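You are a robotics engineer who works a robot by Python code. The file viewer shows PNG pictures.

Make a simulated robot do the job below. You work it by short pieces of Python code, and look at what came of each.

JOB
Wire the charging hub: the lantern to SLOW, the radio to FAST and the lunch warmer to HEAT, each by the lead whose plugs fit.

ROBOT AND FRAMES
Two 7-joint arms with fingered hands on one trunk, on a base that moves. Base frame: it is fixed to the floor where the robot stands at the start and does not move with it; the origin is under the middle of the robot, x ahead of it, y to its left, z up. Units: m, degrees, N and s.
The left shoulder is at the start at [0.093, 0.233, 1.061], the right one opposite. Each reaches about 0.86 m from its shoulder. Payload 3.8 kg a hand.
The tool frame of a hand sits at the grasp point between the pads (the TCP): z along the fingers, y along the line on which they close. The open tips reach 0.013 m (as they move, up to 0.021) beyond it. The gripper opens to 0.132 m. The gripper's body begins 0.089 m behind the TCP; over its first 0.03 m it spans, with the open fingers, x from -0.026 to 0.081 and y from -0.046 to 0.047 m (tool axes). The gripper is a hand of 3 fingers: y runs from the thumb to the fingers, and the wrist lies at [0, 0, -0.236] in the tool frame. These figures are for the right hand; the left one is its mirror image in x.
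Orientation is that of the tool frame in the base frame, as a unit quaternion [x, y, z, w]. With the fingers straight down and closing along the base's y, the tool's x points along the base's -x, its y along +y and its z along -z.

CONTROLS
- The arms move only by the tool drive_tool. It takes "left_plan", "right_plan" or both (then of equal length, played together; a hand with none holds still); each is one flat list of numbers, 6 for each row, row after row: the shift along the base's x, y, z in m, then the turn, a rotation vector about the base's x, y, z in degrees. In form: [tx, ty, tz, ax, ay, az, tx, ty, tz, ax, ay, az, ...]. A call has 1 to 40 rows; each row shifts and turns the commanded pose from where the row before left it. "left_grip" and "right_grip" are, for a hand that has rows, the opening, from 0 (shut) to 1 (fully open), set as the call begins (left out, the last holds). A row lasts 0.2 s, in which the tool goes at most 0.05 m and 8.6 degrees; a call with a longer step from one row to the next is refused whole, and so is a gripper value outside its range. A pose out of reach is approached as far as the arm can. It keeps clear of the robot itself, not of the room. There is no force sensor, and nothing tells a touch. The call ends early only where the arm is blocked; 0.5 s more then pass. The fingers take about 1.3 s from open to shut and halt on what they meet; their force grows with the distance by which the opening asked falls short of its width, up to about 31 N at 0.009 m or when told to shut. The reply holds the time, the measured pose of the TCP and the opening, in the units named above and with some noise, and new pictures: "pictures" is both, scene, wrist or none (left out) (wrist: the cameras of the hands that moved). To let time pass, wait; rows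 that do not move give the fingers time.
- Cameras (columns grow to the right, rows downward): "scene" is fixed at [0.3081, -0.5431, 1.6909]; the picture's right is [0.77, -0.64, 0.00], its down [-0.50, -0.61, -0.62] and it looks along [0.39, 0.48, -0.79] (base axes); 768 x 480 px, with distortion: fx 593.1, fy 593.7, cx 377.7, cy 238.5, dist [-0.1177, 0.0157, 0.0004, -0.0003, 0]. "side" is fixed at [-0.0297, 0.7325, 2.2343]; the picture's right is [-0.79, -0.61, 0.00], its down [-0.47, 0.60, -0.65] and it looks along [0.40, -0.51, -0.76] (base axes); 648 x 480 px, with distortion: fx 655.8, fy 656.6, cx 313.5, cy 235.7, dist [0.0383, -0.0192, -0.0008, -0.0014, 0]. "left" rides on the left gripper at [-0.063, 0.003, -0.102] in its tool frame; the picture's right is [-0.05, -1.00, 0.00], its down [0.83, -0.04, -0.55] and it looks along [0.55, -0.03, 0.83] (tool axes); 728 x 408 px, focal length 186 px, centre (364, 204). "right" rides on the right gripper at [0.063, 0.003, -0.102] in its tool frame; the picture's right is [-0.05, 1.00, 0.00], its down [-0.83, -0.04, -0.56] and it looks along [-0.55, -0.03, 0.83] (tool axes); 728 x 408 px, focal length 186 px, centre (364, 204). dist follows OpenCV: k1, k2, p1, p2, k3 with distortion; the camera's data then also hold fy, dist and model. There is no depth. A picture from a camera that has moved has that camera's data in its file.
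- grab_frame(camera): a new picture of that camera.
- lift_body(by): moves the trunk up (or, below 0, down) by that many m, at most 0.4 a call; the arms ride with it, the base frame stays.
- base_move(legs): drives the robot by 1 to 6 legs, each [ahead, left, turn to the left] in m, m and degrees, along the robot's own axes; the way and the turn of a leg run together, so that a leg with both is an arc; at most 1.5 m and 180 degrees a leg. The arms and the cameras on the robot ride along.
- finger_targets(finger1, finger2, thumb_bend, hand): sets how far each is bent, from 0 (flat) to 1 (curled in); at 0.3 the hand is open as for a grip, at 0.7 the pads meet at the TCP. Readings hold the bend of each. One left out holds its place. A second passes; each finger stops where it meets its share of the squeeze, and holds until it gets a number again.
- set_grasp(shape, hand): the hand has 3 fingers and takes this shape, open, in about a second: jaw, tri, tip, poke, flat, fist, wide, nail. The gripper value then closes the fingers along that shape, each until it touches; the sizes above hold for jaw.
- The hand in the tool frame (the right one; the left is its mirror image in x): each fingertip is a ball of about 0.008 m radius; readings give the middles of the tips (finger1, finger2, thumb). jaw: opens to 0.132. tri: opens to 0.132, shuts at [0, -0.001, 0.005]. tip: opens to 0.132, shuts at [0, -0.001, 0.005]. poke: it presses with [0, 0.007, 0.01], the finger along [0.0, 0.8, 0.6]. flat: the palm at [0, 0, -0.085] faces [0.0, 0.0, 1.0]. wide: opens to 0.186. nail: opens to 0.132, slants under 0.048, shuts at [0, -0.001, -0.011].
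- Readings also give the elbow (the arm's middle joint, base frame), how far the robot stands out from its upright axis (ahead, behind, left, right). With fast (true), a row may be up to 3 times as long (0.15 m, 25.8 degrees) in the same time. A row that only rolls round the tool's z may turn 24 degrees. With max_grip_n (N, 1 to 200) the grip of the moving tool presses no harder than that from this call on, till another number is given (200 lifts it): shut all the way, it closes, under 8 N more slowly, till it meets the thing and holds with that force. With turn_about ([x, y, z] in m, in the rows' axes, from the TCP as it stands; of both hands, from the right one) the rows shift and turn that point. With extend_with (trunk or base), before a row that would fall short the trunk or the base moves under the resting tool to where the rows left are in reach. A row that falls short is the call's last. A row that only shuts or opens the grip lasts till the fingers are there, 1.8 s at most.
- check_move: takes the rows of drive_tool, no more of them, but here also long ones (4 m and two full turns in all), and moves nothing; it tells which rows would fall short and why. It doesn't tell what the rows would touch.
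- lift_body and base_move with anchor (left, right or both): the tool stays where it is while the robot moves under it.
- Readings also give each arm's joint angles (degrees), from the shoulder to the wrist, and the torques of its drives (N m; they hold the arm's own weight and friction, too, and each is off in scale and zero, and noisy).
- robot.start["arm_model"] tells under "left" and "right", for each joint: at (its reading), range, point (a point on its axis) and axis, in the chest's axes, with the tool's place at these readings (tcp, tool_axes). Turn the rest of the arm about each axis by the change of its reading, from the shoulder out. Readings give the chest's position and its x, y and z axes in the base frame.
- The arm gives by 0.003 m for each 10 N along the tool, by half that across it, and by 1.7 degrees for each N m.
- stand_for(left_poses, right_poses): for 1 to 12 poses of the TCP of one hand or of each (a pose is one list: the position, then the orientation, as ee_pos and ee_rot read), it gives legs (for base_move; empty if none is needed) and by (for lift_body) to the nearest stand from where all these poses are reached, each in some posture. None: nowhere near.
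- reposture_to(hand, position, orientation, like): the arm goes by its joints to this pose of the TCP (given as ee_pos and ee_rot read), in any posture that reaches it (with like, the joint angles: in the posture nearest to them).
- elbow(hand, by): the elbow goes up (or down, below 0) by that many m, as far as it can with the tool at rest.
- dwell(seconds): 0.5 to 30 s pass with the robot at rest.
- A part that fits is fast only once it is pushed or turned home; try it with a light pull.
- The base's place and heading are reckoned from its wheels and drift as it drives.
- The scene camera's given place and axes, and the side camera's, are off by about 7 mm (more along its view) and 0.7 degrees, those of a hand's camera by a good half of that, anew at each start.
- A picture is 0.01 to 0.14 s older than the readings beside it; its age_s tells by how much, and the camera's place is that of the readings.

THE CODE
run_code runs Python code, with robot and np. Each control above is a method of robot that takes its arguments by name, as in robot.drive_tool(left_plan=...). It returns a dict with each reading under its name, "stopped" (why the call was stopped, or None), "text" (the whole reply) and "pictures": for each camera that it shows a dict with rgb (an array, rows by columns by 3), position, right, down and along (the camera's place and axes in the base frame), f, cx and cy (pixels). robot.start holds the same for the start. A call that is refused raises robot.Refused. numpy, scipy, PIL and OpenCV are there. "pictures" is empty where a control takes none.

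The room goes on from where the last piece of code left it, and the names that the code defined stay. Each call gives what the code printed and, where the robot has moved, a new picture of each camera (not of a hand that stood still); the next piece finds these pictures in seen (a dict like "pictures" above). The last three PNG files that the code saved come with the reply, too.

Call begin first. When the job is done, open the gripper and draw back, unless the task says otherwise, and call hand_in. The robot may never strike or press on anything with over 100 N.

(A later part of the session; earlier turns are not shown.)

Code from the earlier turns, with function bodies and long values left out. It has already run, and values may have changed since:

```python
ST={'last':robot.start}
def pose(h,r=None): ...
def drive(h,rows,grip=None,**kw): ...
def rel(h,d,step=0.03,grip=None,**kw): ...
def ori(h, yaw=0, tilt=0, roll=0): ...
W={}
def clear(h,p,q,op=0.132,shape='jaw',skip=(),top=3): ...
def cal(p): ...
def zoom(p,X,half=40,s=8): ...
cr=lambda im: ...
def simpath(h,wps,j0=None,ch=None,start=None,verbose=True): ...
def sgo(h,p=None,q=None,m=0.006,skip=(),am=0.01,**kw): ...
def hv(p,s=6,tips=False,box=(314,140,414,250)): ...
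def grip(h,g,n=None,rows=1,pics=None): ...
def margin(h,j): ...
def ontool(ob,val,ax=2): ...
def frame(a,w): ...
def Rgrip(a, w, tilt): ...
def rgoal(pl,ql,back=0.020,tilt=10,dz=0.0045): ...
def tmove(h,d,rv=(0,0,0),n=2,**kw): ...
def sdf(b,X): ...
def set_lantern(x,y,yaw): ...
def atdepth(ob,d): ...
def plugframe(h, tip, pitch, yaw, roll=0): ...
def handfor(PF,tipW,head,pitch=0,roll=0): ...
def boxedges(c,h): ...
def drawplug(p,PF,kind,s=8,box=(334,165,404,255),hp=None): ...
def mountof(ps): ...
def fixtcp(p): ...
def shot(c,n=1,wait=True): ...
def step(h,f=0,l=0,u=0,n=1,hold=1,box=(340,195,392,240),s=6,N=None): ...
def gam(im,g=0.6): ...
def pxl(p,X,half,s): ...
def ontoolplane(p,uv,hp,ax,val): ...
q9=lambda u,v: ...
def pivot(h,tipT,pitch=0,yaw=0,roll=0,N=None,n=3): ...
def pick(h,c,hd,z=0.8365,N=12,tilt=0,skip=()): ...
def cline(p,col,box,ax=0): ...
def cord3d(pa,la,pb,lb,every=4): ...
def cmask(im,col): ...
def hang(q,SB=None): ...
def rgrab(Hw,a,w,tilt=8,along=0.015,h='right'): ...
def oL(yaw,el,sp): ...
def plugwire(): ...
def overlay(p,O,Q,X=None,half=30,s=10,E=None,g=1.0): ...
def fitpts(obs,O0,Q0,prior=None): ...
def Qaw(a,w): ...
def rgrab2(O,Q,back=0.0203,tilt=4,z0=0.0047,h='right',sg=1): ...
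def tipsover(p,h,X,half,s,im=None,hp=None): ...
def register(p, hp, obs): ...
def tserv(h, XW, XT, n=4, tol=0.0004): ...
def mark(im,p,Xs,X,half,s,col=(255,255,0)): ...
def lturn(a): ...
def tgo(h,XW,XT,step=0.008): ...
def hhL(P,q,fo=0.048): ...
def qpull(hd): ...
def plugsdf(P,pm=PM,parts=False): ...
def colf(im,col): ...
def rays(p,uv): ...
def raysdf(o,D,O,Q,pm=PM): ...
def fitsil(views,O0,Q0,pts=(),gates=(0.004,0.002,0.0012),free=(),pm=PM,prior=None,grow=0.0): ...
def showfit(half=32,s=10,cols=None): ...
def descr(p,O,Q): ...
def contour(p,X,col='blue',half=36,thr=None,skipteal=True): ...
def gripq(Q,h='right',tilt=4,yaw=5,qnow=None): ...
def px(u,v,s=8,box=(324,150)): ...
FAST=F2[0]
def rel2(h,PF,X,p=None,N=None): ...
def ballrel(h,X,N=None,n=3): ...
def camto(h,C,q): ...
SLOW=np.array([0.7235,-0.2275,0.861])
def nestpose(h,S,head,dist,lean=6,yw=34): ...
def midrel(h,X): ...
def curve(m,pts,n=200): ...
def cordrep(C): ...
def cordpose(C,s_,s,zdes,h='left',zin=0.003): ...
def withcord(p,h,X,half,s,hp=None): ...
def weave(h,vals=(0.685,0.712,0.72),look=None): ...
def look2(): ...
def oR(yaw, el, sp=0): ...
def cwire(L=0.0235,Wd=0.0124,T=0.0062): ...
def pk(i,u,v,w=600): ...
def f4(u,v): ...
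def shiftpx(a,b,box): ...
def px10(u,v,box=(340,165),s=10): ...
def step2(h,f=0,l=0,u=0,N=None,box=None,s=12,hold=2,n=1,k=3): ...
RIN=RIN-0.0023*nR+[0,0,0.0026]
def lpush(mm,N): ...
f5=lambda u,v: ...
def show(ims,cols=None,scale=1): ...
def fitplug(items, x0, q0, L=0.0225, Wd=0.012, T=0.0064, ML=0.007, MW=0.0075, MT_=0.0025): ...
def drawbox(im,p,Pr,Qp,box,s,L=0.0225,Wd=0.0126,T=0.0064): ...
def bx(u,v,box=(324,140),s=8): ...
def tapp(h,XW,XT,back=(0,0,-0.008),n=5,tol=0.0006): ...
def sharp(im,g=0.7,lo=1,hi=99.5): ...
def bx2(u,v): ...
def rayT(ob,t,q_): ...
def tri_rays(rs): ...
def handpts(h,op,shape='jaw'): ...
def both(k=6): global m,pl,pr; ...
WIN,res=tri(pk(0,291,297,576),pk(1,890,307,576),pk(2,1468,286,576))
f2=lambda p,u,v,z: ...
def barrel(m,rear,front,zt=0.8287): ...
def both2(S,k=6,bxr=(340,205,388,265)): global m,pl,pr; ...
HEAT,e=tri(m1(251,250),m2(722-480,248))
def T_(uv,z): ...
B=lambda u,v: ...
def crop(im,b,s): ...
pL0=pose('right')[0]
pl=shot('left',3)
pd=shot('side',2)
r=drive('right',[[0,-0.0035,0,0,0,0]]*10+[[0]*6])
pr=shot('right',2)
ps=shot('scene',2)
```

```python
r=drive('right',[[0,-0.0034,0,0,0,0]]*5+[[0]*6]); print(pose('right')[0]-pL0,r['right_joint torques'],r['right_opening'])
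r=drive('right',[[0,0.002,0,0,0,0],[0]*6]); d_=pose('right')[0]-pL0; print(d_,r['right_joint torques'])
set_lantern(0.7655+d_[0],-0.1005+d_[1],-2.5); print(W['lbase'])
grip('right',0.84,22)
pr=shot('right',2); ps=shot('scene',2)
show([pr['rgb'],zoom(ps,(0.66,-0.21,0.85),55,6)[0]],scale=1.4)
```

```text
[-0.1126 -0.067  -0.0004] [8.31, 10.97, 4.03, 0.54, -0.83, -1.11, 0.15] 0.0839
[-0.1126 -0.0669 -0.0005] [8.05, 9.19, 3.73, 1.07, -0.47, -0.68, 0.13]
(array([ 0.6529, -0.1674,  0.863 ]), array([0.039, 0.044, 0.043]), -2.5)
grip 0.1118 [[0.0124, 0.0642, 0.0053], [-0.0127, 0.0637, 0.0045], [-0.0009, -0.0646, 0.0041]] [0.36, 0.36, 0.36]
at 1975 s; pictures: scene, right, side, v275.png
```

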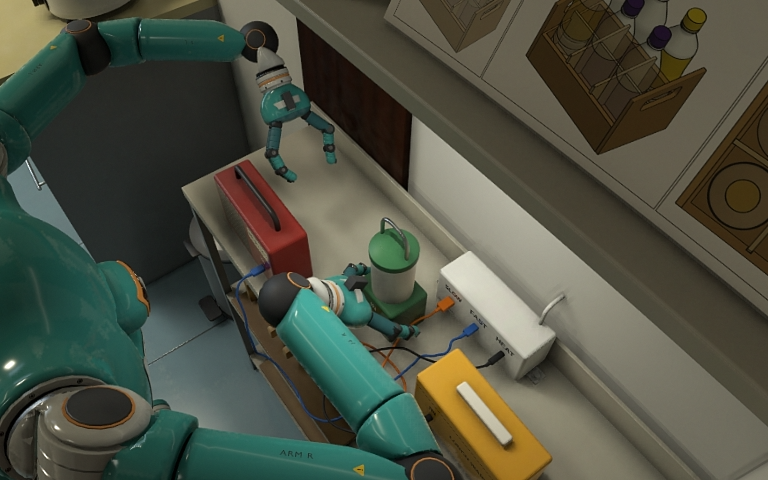

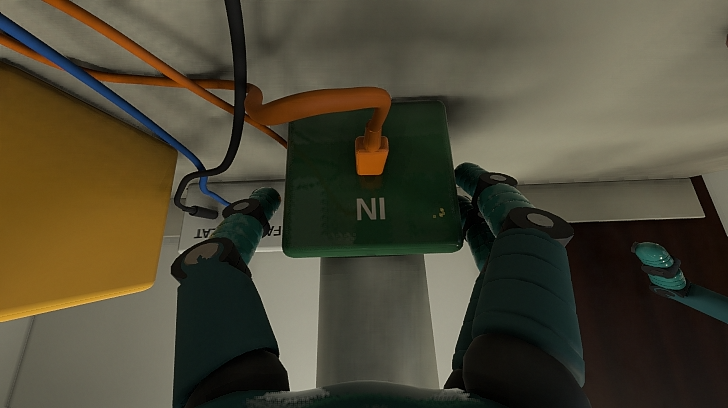

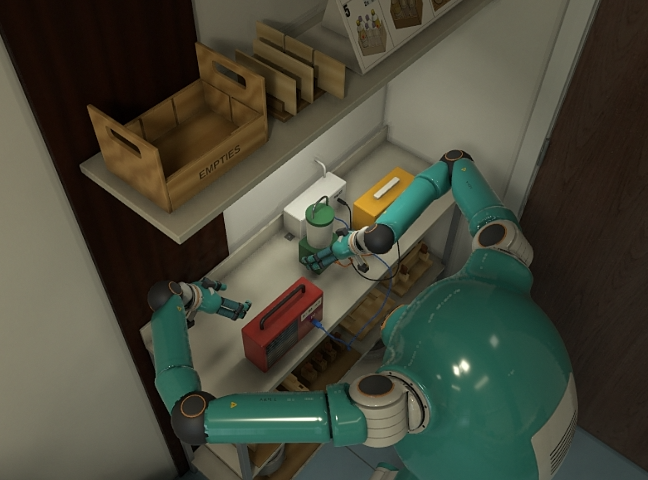

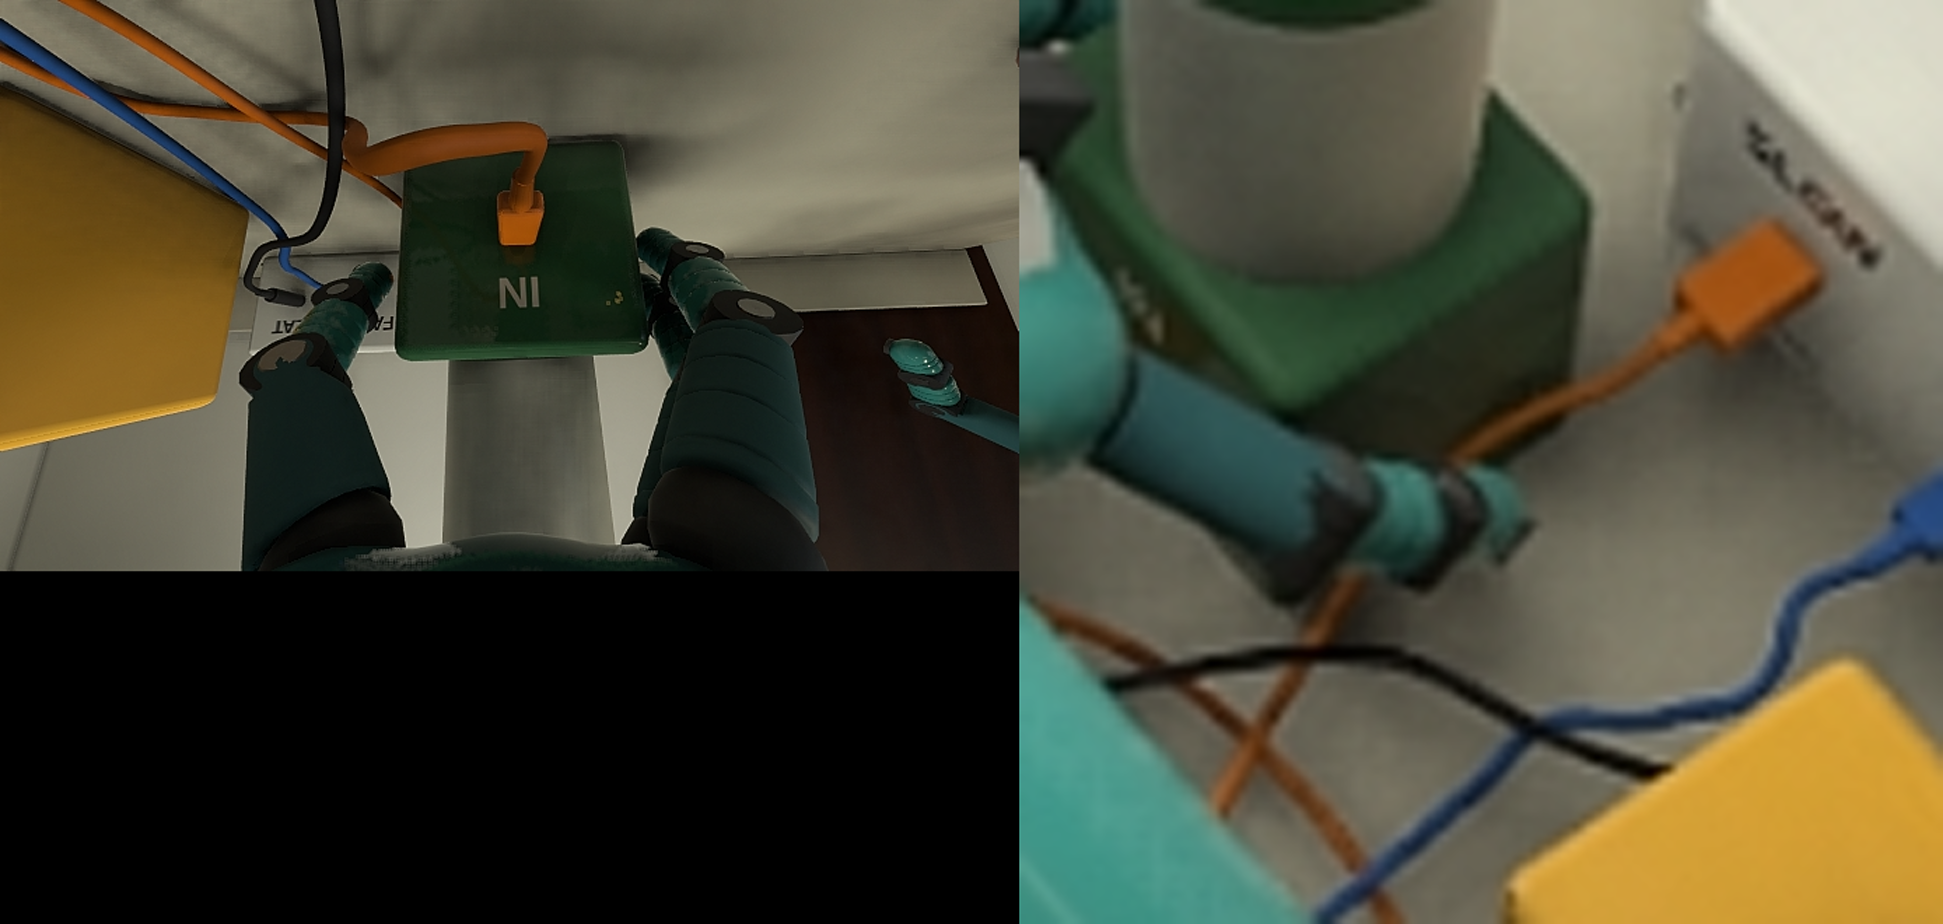

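```python
wps=[(np.array((0.618,-0.166,0.897)),ori('right',-2,43)),(np.array((0.592,-0.166,0.925)),ori('right',-2,33)),(np.array((0.565,-0.166,0.95)),ori('right',-2,20)),(np.array((0.54,-0.166,0.98)),ori('right',-2,5))]
simpath('right',wps)
for p,q in wps: print(clear('right',p,q,0.111))
```

```text
right [ 0.618 -0.166  0.897] j [ 80.  65. -67. 140.  34. -92.   4.] err 0.000 arm (0.102, 'ltop') hand [(-0.0156, 'lbase')] elb [ 0.44 -0.46  1.08]
right [ 0.592 -0.166  0.925] j [ 85.  68. -60. 141.  55. -94.   2.] err 0.000 arm (0.12, 'ltop') hand [(0.0041, 'ltop')] elb [ 0.44 -0.46  1.11]
right [ 0.565 -0.166  0.95 ] j [ 90.  69. -55. 136.  76. -96.  -2.] err 0.000 arm (0.133, 'rwall') hand [(0.0297, 'ltop')] elb [ 0.45 -0.46  1.14]
right [ 0.54  -0.166  0.98 ] j [  94.   68.  -51.  128.   96. -100.   -6.] err 0.000 arm (0.116, 'shelf') hand [(0.0547, 'ltop')] elb [ 0.45 -0.45  1.15]
[(0.0114, 'lbase'), (0.0206, 'ltop'), (0.0574, 'radio')]
[(0.0218, 'lbase'), (0.0321, 'ltop'), (0.058, 'radio')]
[(0.0501, 'ltop'), (0.0512, 'lbase'), (0.0611, 'radio')]
[(0.0705, 'ltop'), (0.0746, 'lhandle'), (0.0752, 'radio')]
at 1975 s; pictures: none, as the robot has not moved
```

```python
for p,q in wps: sgo('right',p,q,step=0.01,astep=4,m=0.005)
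pr=shot('right',4); show([pr['rgb']],scale=2)
```

```text
at 1980 s; pictures: scene, right, side, v276.png
```

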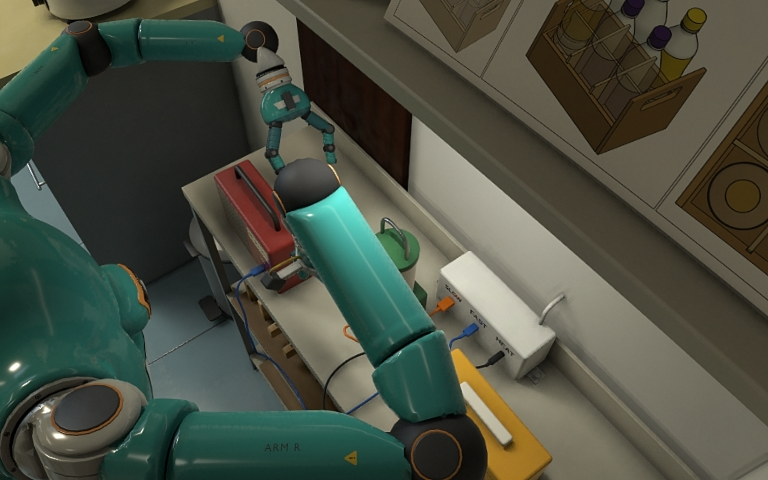

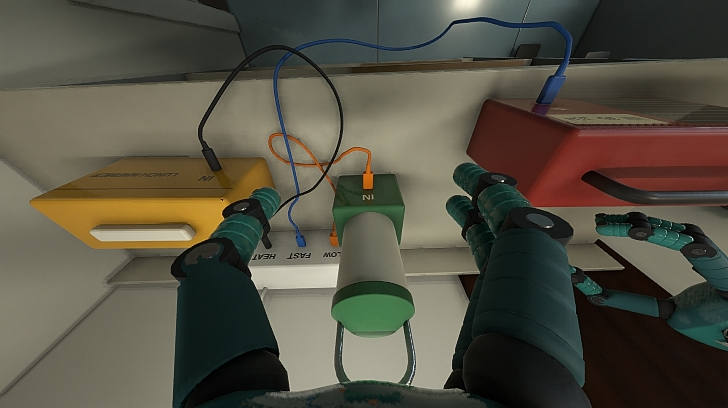

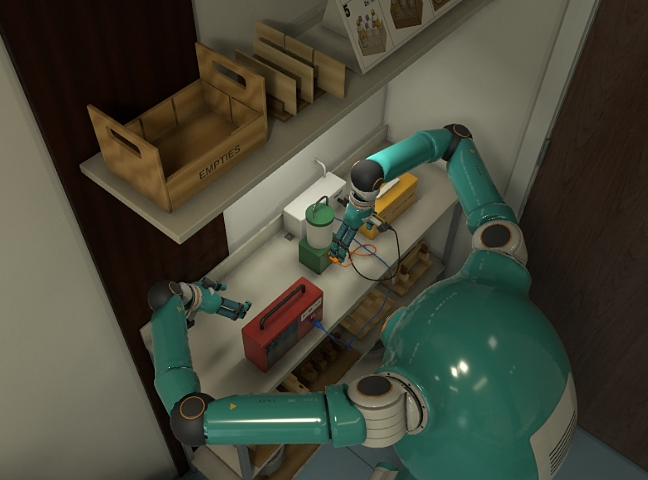

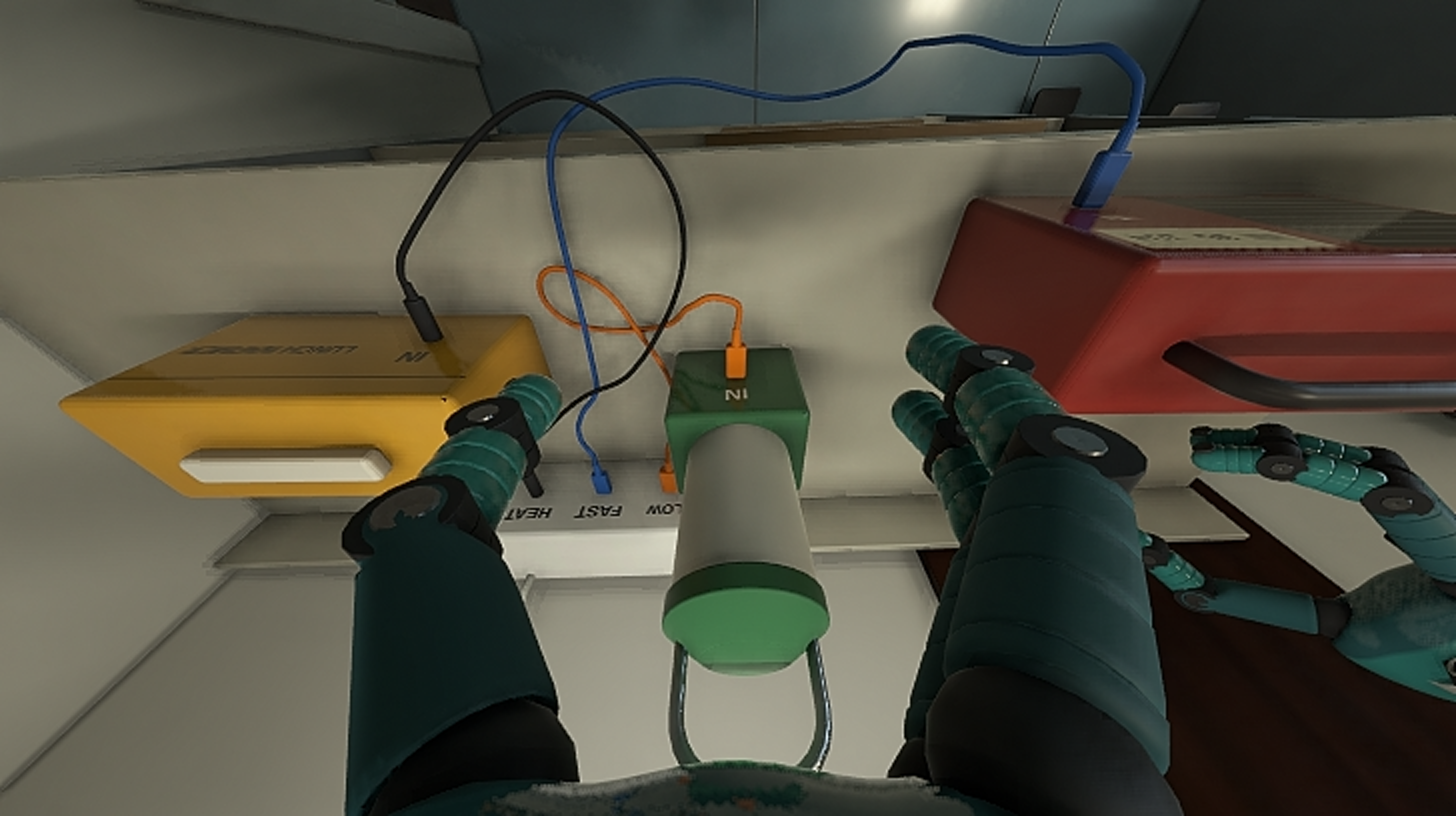

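```python
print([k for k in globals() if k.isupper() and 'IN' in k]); 
try: print(RIN)
except Exception as e: print(e)
sgo('left',(0.68,0.20,1.03),ori('left',-95,45)); sgo('left',(0.62,0.27,1.10),ori('left',-90,45))
sgo('right',(0.52,-0.13,1.0),ori('right',-50,0),grip=0.4)
sgo('right',(0.508,-0.075,0.965),ori('right',-94,0),step=0.015)
pr=shot('right',6); pRad=pr; show([pr['rgb']],scale=2)
```

```text
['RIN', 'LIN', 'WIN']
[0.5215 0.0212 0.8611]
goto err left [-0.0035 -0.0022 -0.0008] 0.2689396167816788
at 1987 s; pictures: scene, right, left, side, v277.png
```

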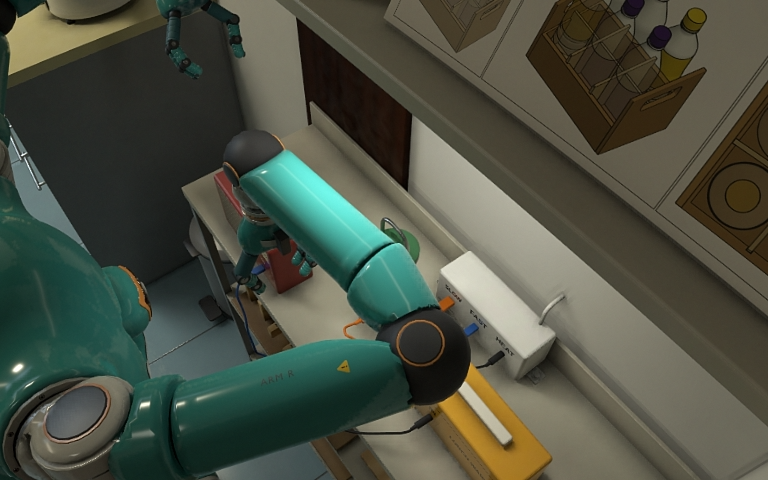

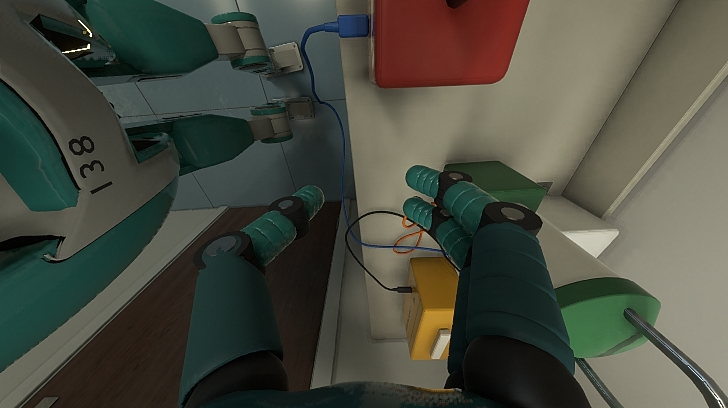

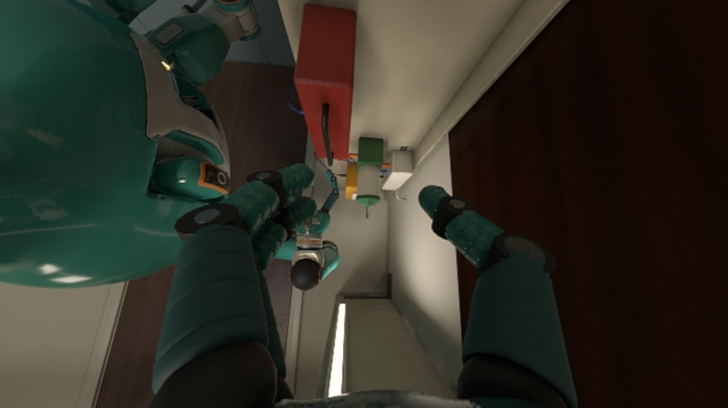

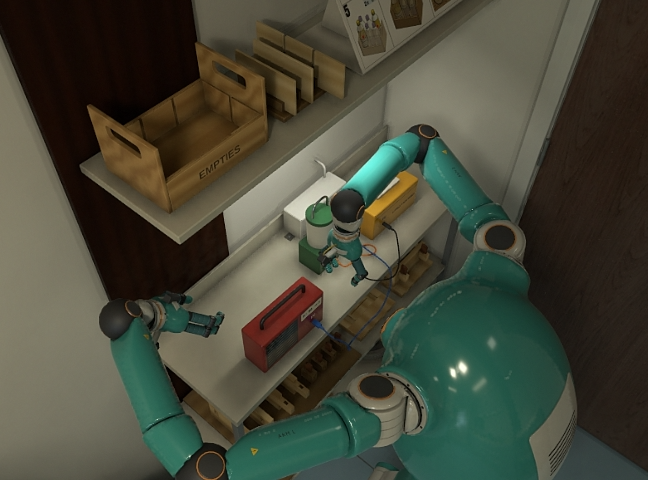

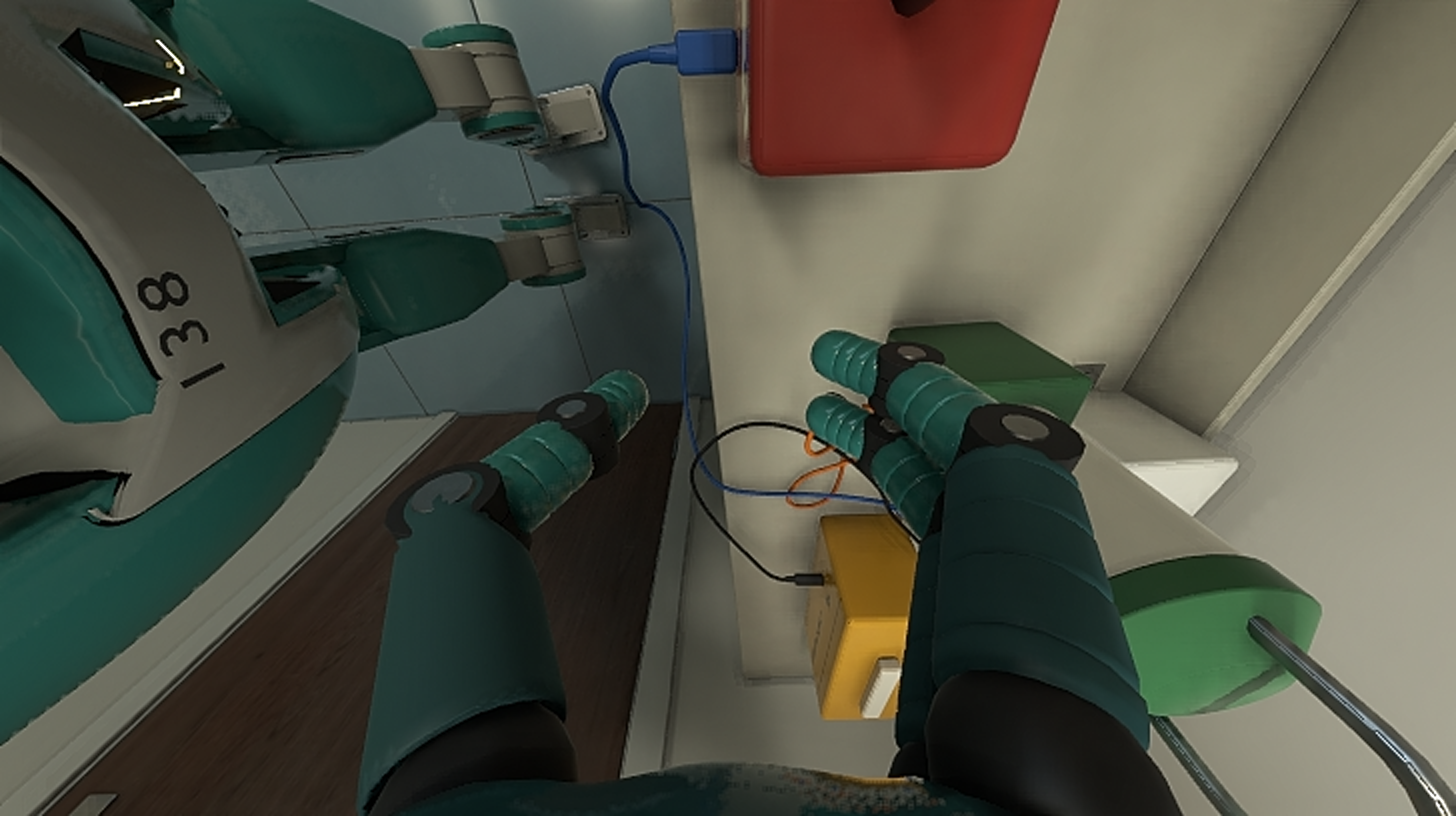

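```python
iR=sharp(zoom(pRad,RIN+[-0.012,0,0],26,12)[0])
LINn=np.array([0.614,-0.1657,0.861])
qv=ori('right',-92.5,0)
for p in [(0.60,-0.075,1.0),(0.605,-0.065,1.0),(0.605,-0.055,1.02)]: print(p,clear('right',p,qv,0.04))
qv2=ori('right',-92.5,25)
for p in [(0.60,-0.085,0.96),(0.605,-0.085,0.97),(0.605,-0.10,0.93)]: print(p,clear('right',p,qv2,0.05),np.array(p)+qv2.apply([0.063,0.003,-0.102]))
show([iR])
```

```text
(0.6, -0.075, 1.0) [(0.0299, 'ltop'), (0.0361, 'lhandle'), (0.0605, 'radio')]
(0.605, -0.065, 1.0) [(0.0393, 'ltop'), (0.046, 'lhandle'), (0.0535, 'radio')]
(0.605, -0.055, 1.02) [(0.0516, 'ltop'), (0.0562, 'lhandle'), (0.0655, 'rhandle')]
(0.6, -0.085, 0.96) [(0.024, 'ltop'), (0.0348, 'rhandle'), (0.0384, 'lhandle')] [0.6074 0.015  1.0258]
(0.605, -0.085, 0.97) [(0.0227, 'ltop'), (0.0353, 'lhandle'), (0.046, 'rhandle')] [0.6124 0.015  1.0358]
(0.605, -0.1, 0.93) [(0.0082, 'ltop'), (0.0179, 'lbase'), (0.0187, 'rhandle')] [ 0.6124 -0.      0.9958]
at 1987 s; pictures: v278.png
```

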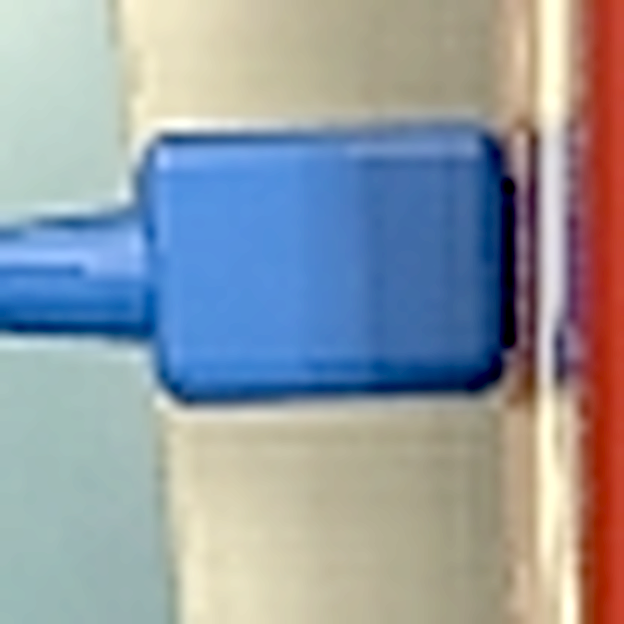

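```python
for p,tl in [((0.510,-0.066,0.89),-5),((0.510,-0.06,0.89),-8),((0.510,-0.06,0.90),-5),((0.510,-0.055,0.88),-10)]:
    q=ori('right',-94.4,tl); print(p,tl,clear('right',p,q,0.053),np.array(p)+q.apply([0.063,0.003,-0.102]))
q=ori('right',-94.4,-8)
sgo('right',(0.510,-0.06,0.89),q,step=0.01)
pr=shot('right',8); pRad=pr; im,m=zoom(pr,RIN+[-0.010,0,0],36,12)
show([pr['rgb'],im]); print(cal(pr)['position'] if 'position' in cal(pr) else None)
```

```text
(0.51, -0.066, 0.89) -5 [(0.0207, 'rhandle'), (0.0251, 'radio'), (0.0575, 'table')] [ 0.5171 -0.0125  0.9971]
(0.51, -0.06, 0.89) -8 [(0.0193, 'radio'), (0.0225, 'rhandle'), (0.0569, 'table')] [ 0.5167 -0.0122  0.9998]
(0.51, -0.06, 0.9) -5 [(0.0191, 'radio'), (0.0236, 'rhandle'), (0.0647, 'lbase')] [ 0.5171 -0.0065  1.0071]
(0.51, -0.055, 0.88) -10 [(0.0142, 'radio'), (0.0183, 'rhandle'), (0.0465, 'table')] [ 0.5164 -0.011   0.9914]
[ 0.5181 -0.0107  0.9964]
at 1990 s; pictures: scene, right, side, v279.png
```

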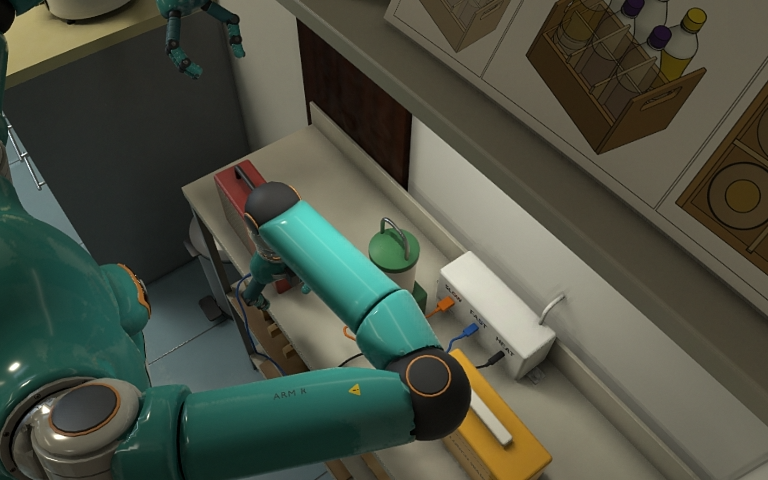

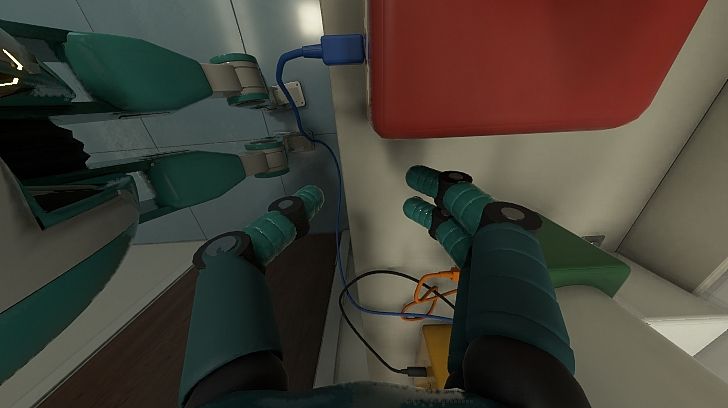

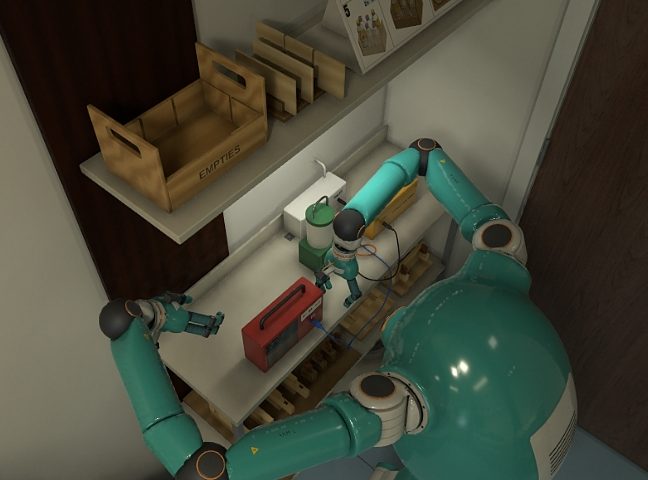

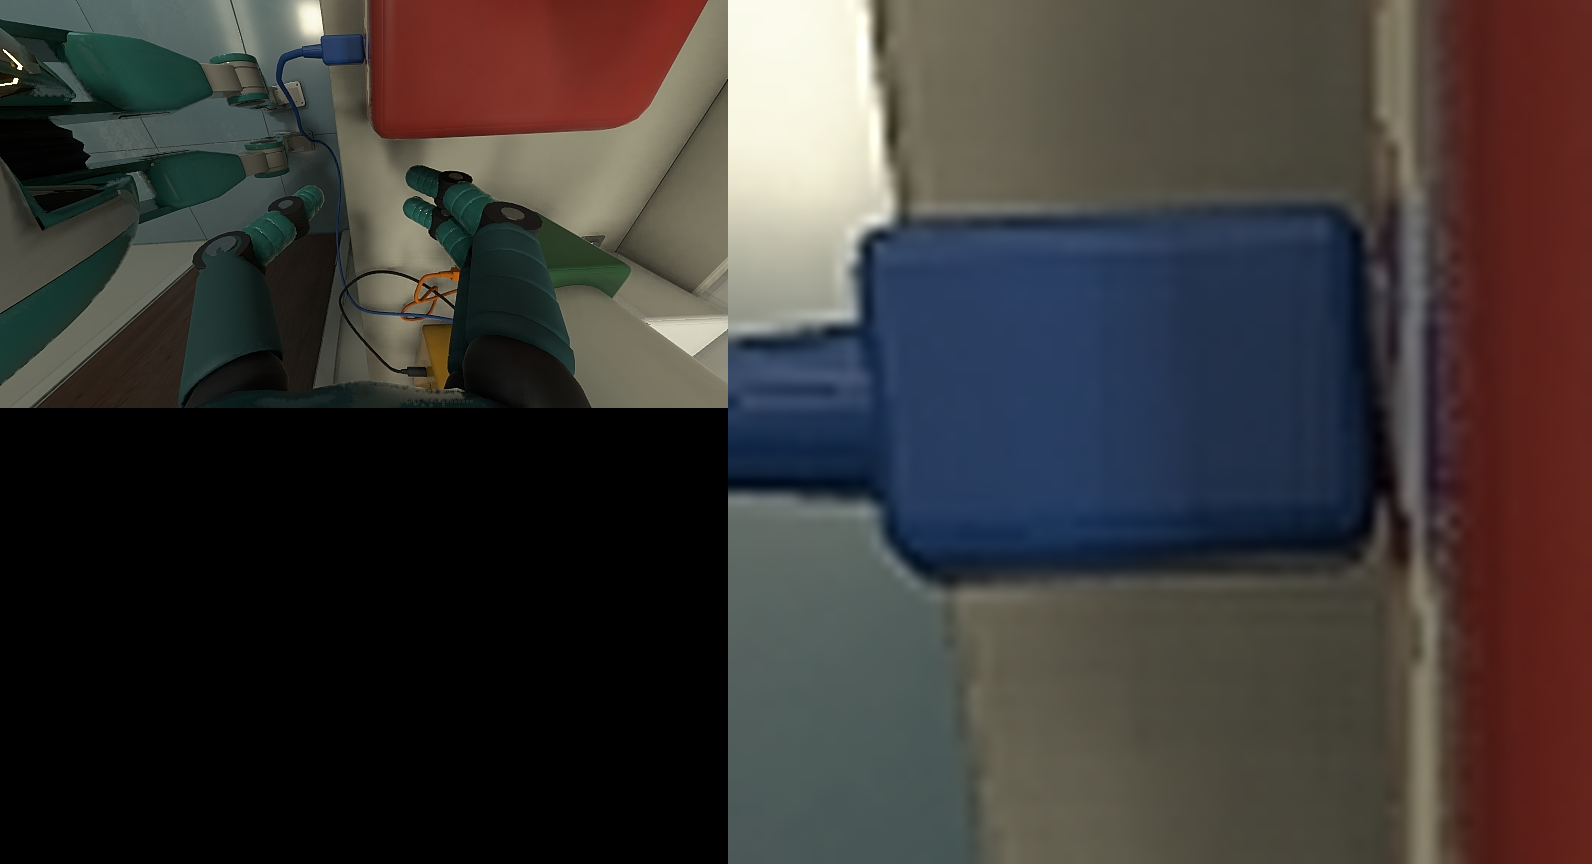

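```python
ims=[]
for dx in (0.0012,0.0012,-0.006):
    drive('right',[[dx,0,0,0,0,0],[0]*6,[0]*6]); p=shot('right',8); print(cal(p)['position'])
    ims.append(gam(zoom(p,RIN+[-0.002,0,0],20,15)[0],0.8))
show(ims)
```

```text
[ 0.5177 -0.0104  0.9964]
[ 0.5204 -0.0092  0.9965]
[ 0.5146 -0.0109  0.9971]
at 1993 s; pictures: scene, right, side, v280.png
```

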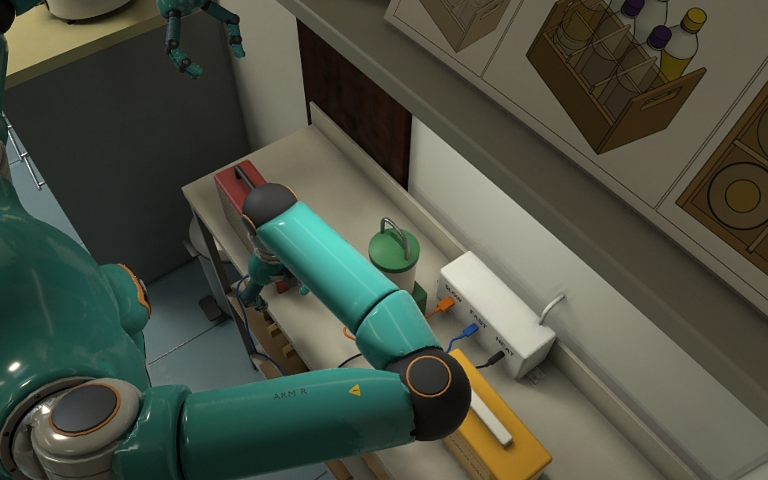

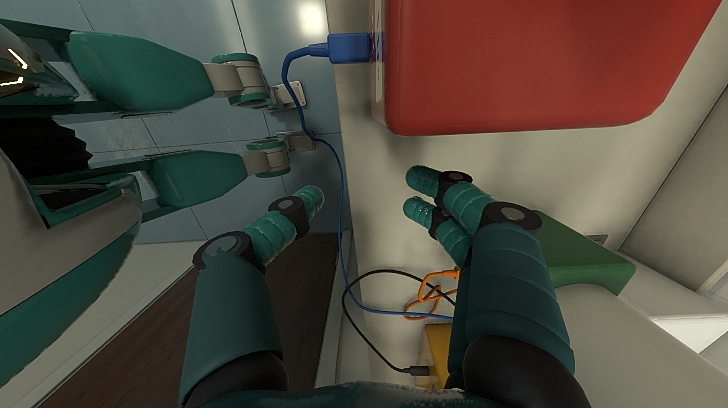

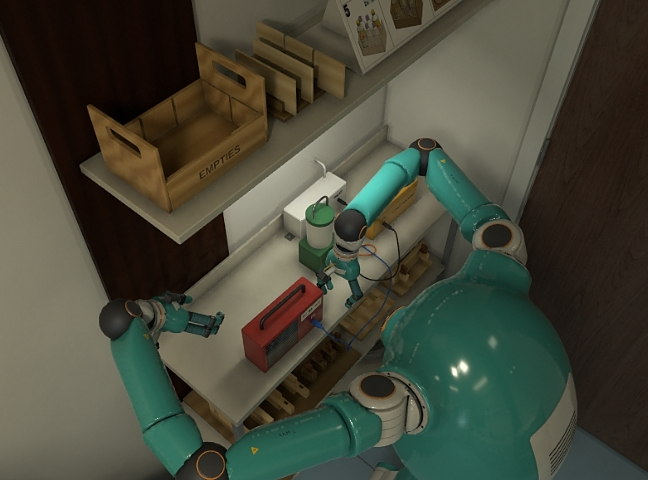

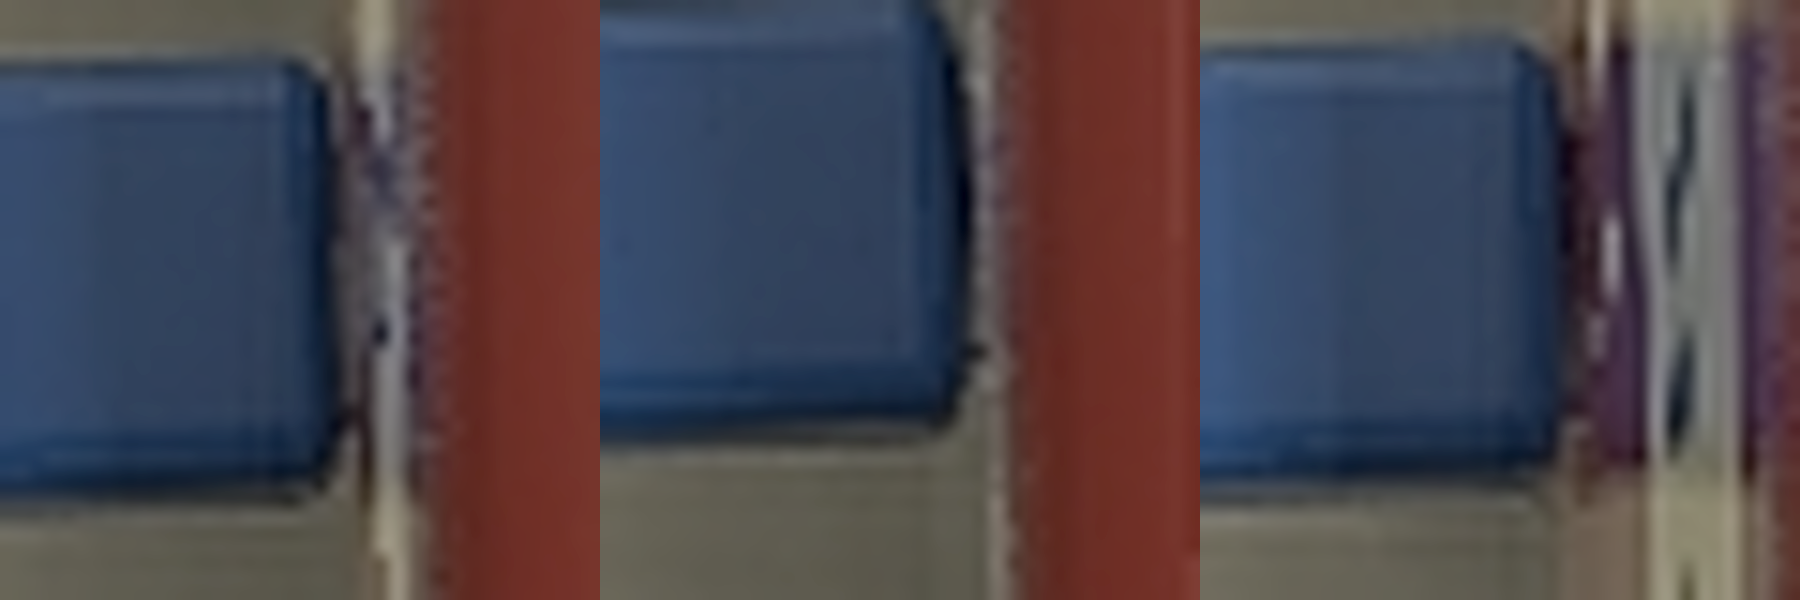

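```python
sgo('right',(0.508,-0.085,0.97),ori('right',-94,0),step=0.012)
sgo('right',(0.52,-0.20,1.0),ori('right',-92,0))
sgo('right',(0.56,-0.33,1.0),ori('right',-92,0))
q=ori('right',-91.9,-8)
sgo('right',(0.68,-0.36,0.97),q)
p=camto('right',np.array([0.7175,-0.30,1.042]),q); print(p,clear('right',p,q,0.053))
sgo('right',p,q,step=0.01)
ims=[];ims2=[];ims3=[]
for dx in (0,0.0025,0.0025):
    drive('right',[[dx,0,0,0,0,0],[0]*6,[0]*6]); p=shot('right',8); print(cal(p)['position'])
    ims.append(gam(zoom(p,FAST+[-0.002,0,0],16,18)[0],0.8)); ims2.append(gam(zoom(p,HEAT+[-0.002,0,0],16,18)[0],0.8)); ims3.append(gam(zoom(p,SLOW+[-0.002,0,0],16,18)[0],0.8))
show(ims+ims2,cols=3); show([p['rgb']],scale=1.5)
```

```text
[ 0.7129 -0.3481  0.9322] [(0.0106, 'hub'), (0.0212, 'warmer'), (0.0363, 'wall')]
[ 0.7168 -0.3     1.0405]
[ 0.7191 -0.299   1.0405]
[ 0.7218 -0.2998  1.04  ]
at 2005 s; pictures: scene, right, side, v281.png, v282.png
```

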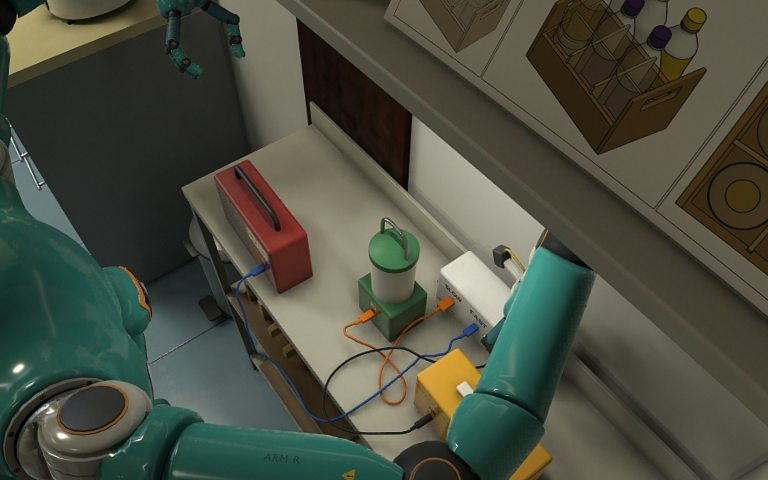

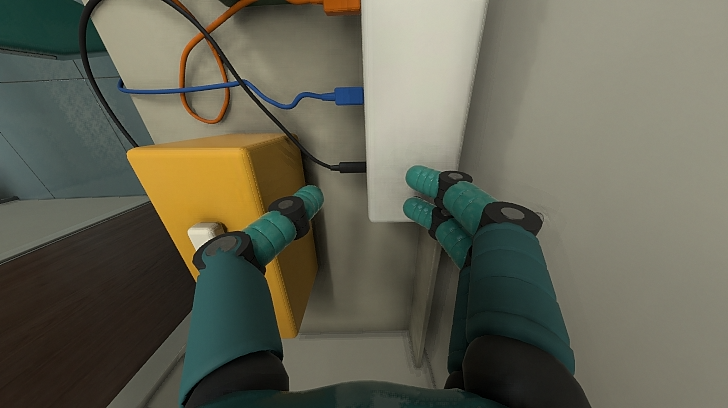

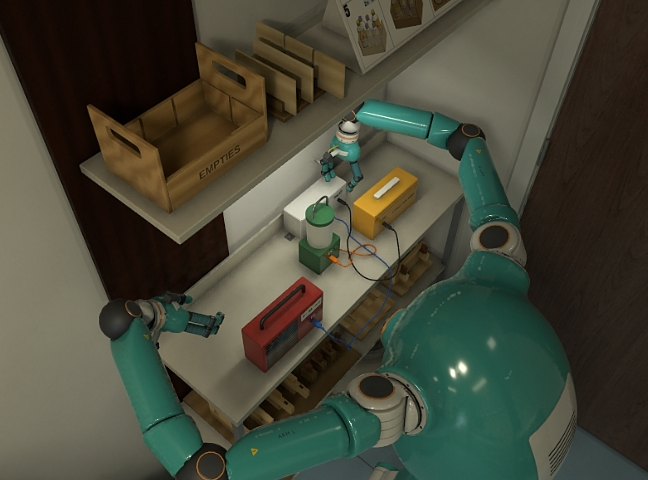

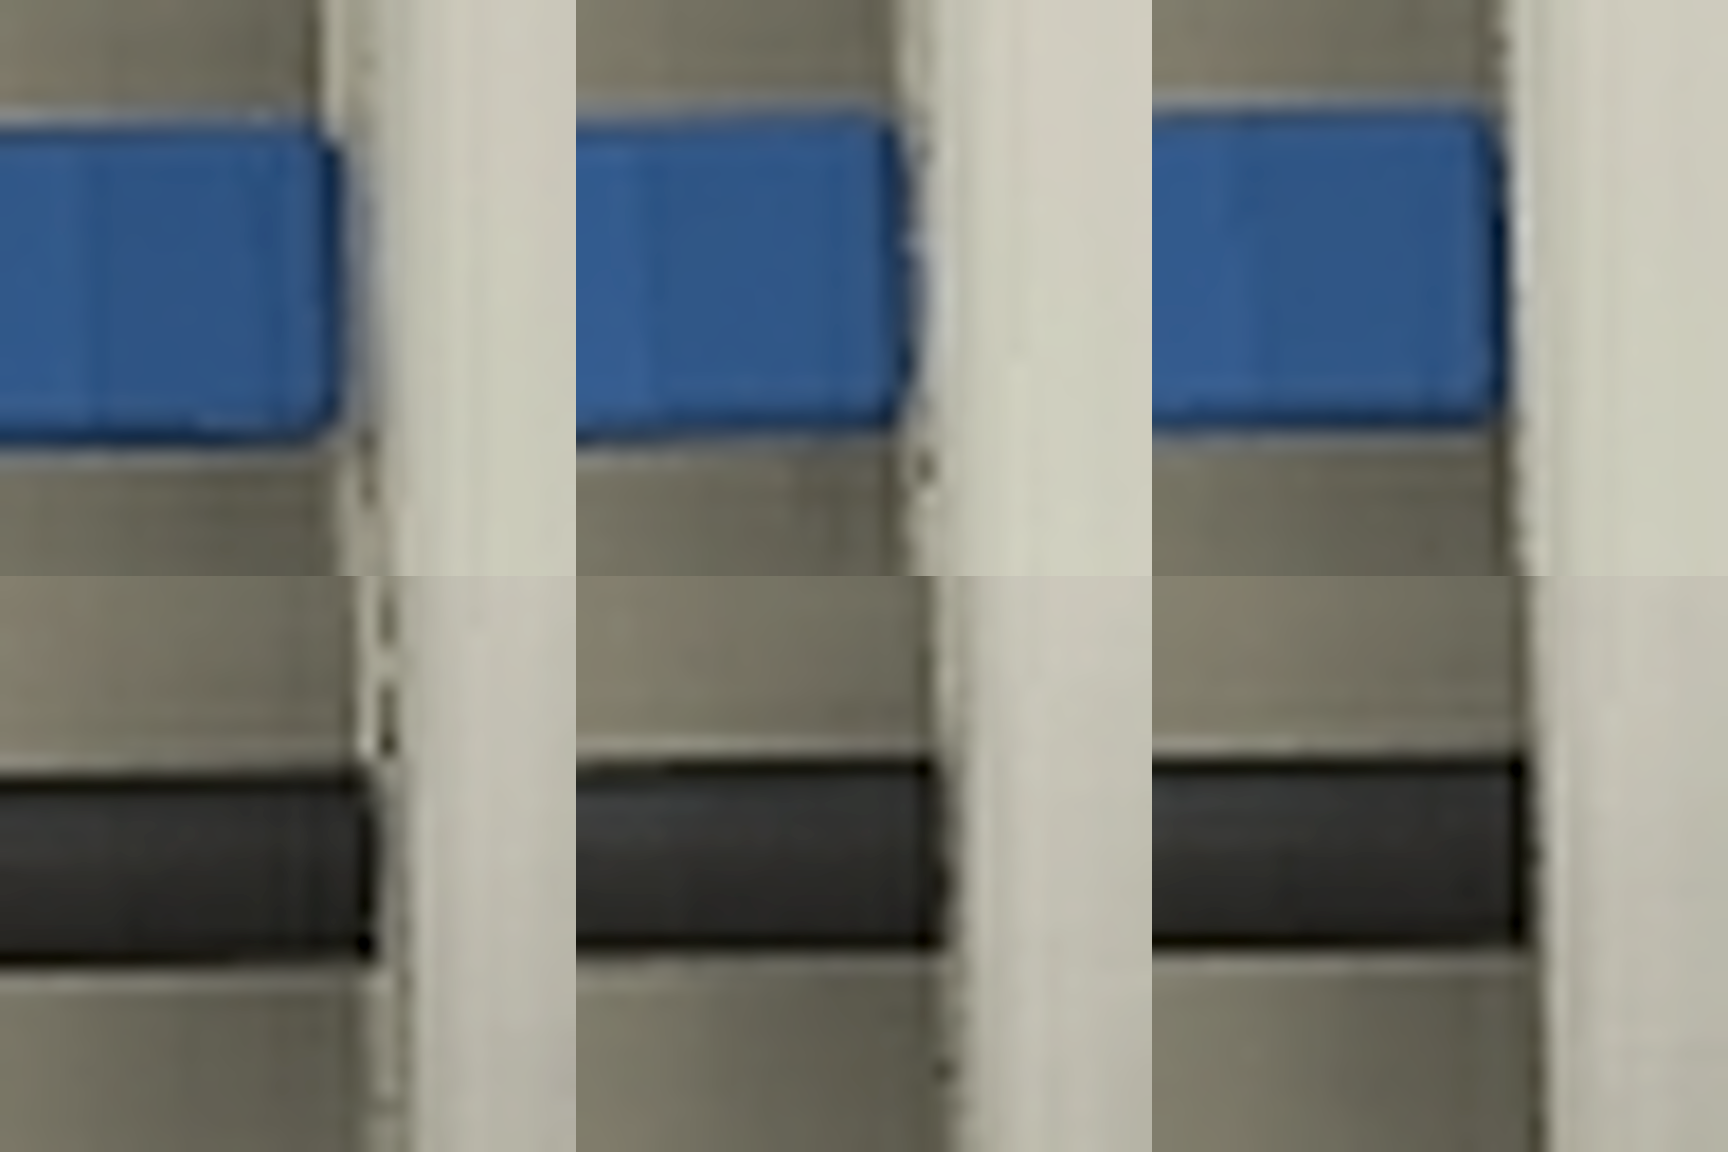

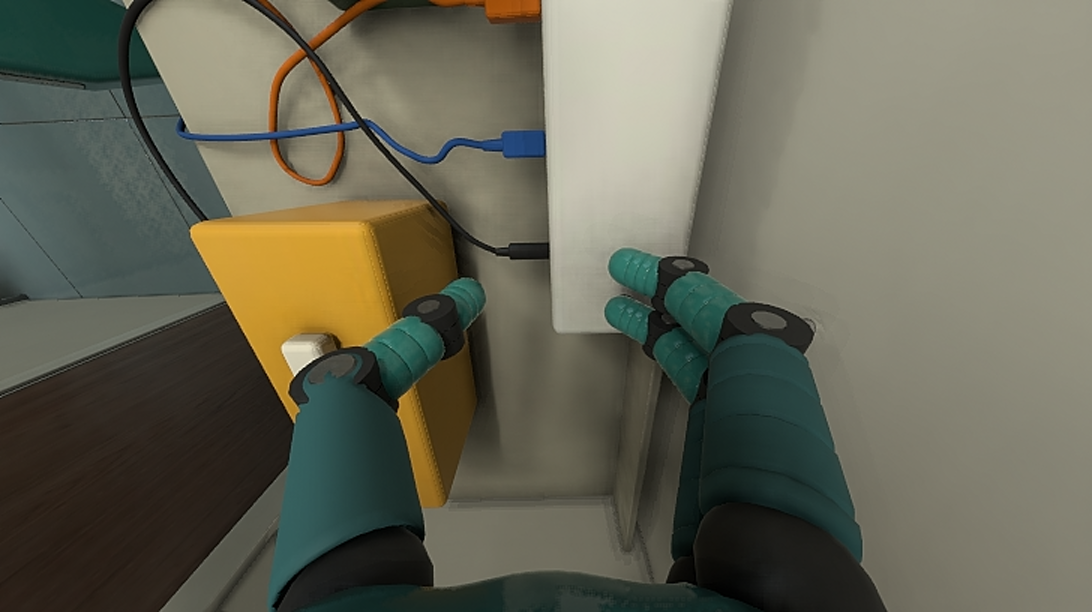

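```python
p=camto('right',np.array([0.7235,-0.262,1.045]),q); print(p,clear('right',p,q,0.053))
sgo('right',p,q,step=0.01)
ims=[]
for dx in (0,-0.004):
    drive('right',[[dx,0,0,0,0,0],[0]*6,[0]*6]); pp=shot('right',8); print(cal(pp)['position'])
    ims.append(gam(zoom(pp,SLOW+[-0.002,0,0],20,15)[0],0.8))
sgo('right',(0.70,-0.35,0.985),q)
WINn=WIN+np.array([0.601-0.679,-0.4152+0.414+0.004,0]); print(WINn)
qq=ori('right',-93,-8); p=camto('right',np.array([0.5635,-0.375,1.06]),qq); print(p,clear('right',p,qq,0.053))
sgo('right',(0.58,-0.42,0.99),qq); sgo('right',p,qq,step=0.01)
ims2=[]
for dx in (0,-0.003,-0.003):
    drive('right',[[dx,0,0,0,0,0],[0]*6,[0]*6]); pp=shot('right',8); print(cal(pp)['position'])
    ims2.append(gam(zoom(pp,WINn+[-0.002,0,0],20,15)[0],0.8))
show(ims); show(ims2)
```

```text
[ 0.7189 -0.3101  0.9352] [(0.0136, 'hub'), (0.0272, 'warmer'), (0.031, 'wall')]
[ 0.7237 -0.2616  1.0429]
[ 0.7201 -0.2625  1.0425]
[ 0.5632 -0.3536  0.8603]
[ 0.558  -0.423   0.9502] [(-0.0064, 'whandle'), (0.0076, 'warmer'), (0.1171, 'table')]
Traceback (most recent call last):
  File "code459", line 10, in <module>
    sgo('right',(0.58,-0.42,0.99),qq); sgo('right',p,qq,step=0.01)
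                                       ~~~^^^^^^^^^^^^^^^^^^^^^^^^
  File "code38", line 7, in sgo
    if c[0]<m: raise Exception('too close %s'%(c,))
               ^^^^^^^^^^^^^^^^^^^^^^^^^^^^^^^^^^^^
Exception: too close (-0.0064, 'whandle')
at 2011 s; pictures: scene, right, side
```

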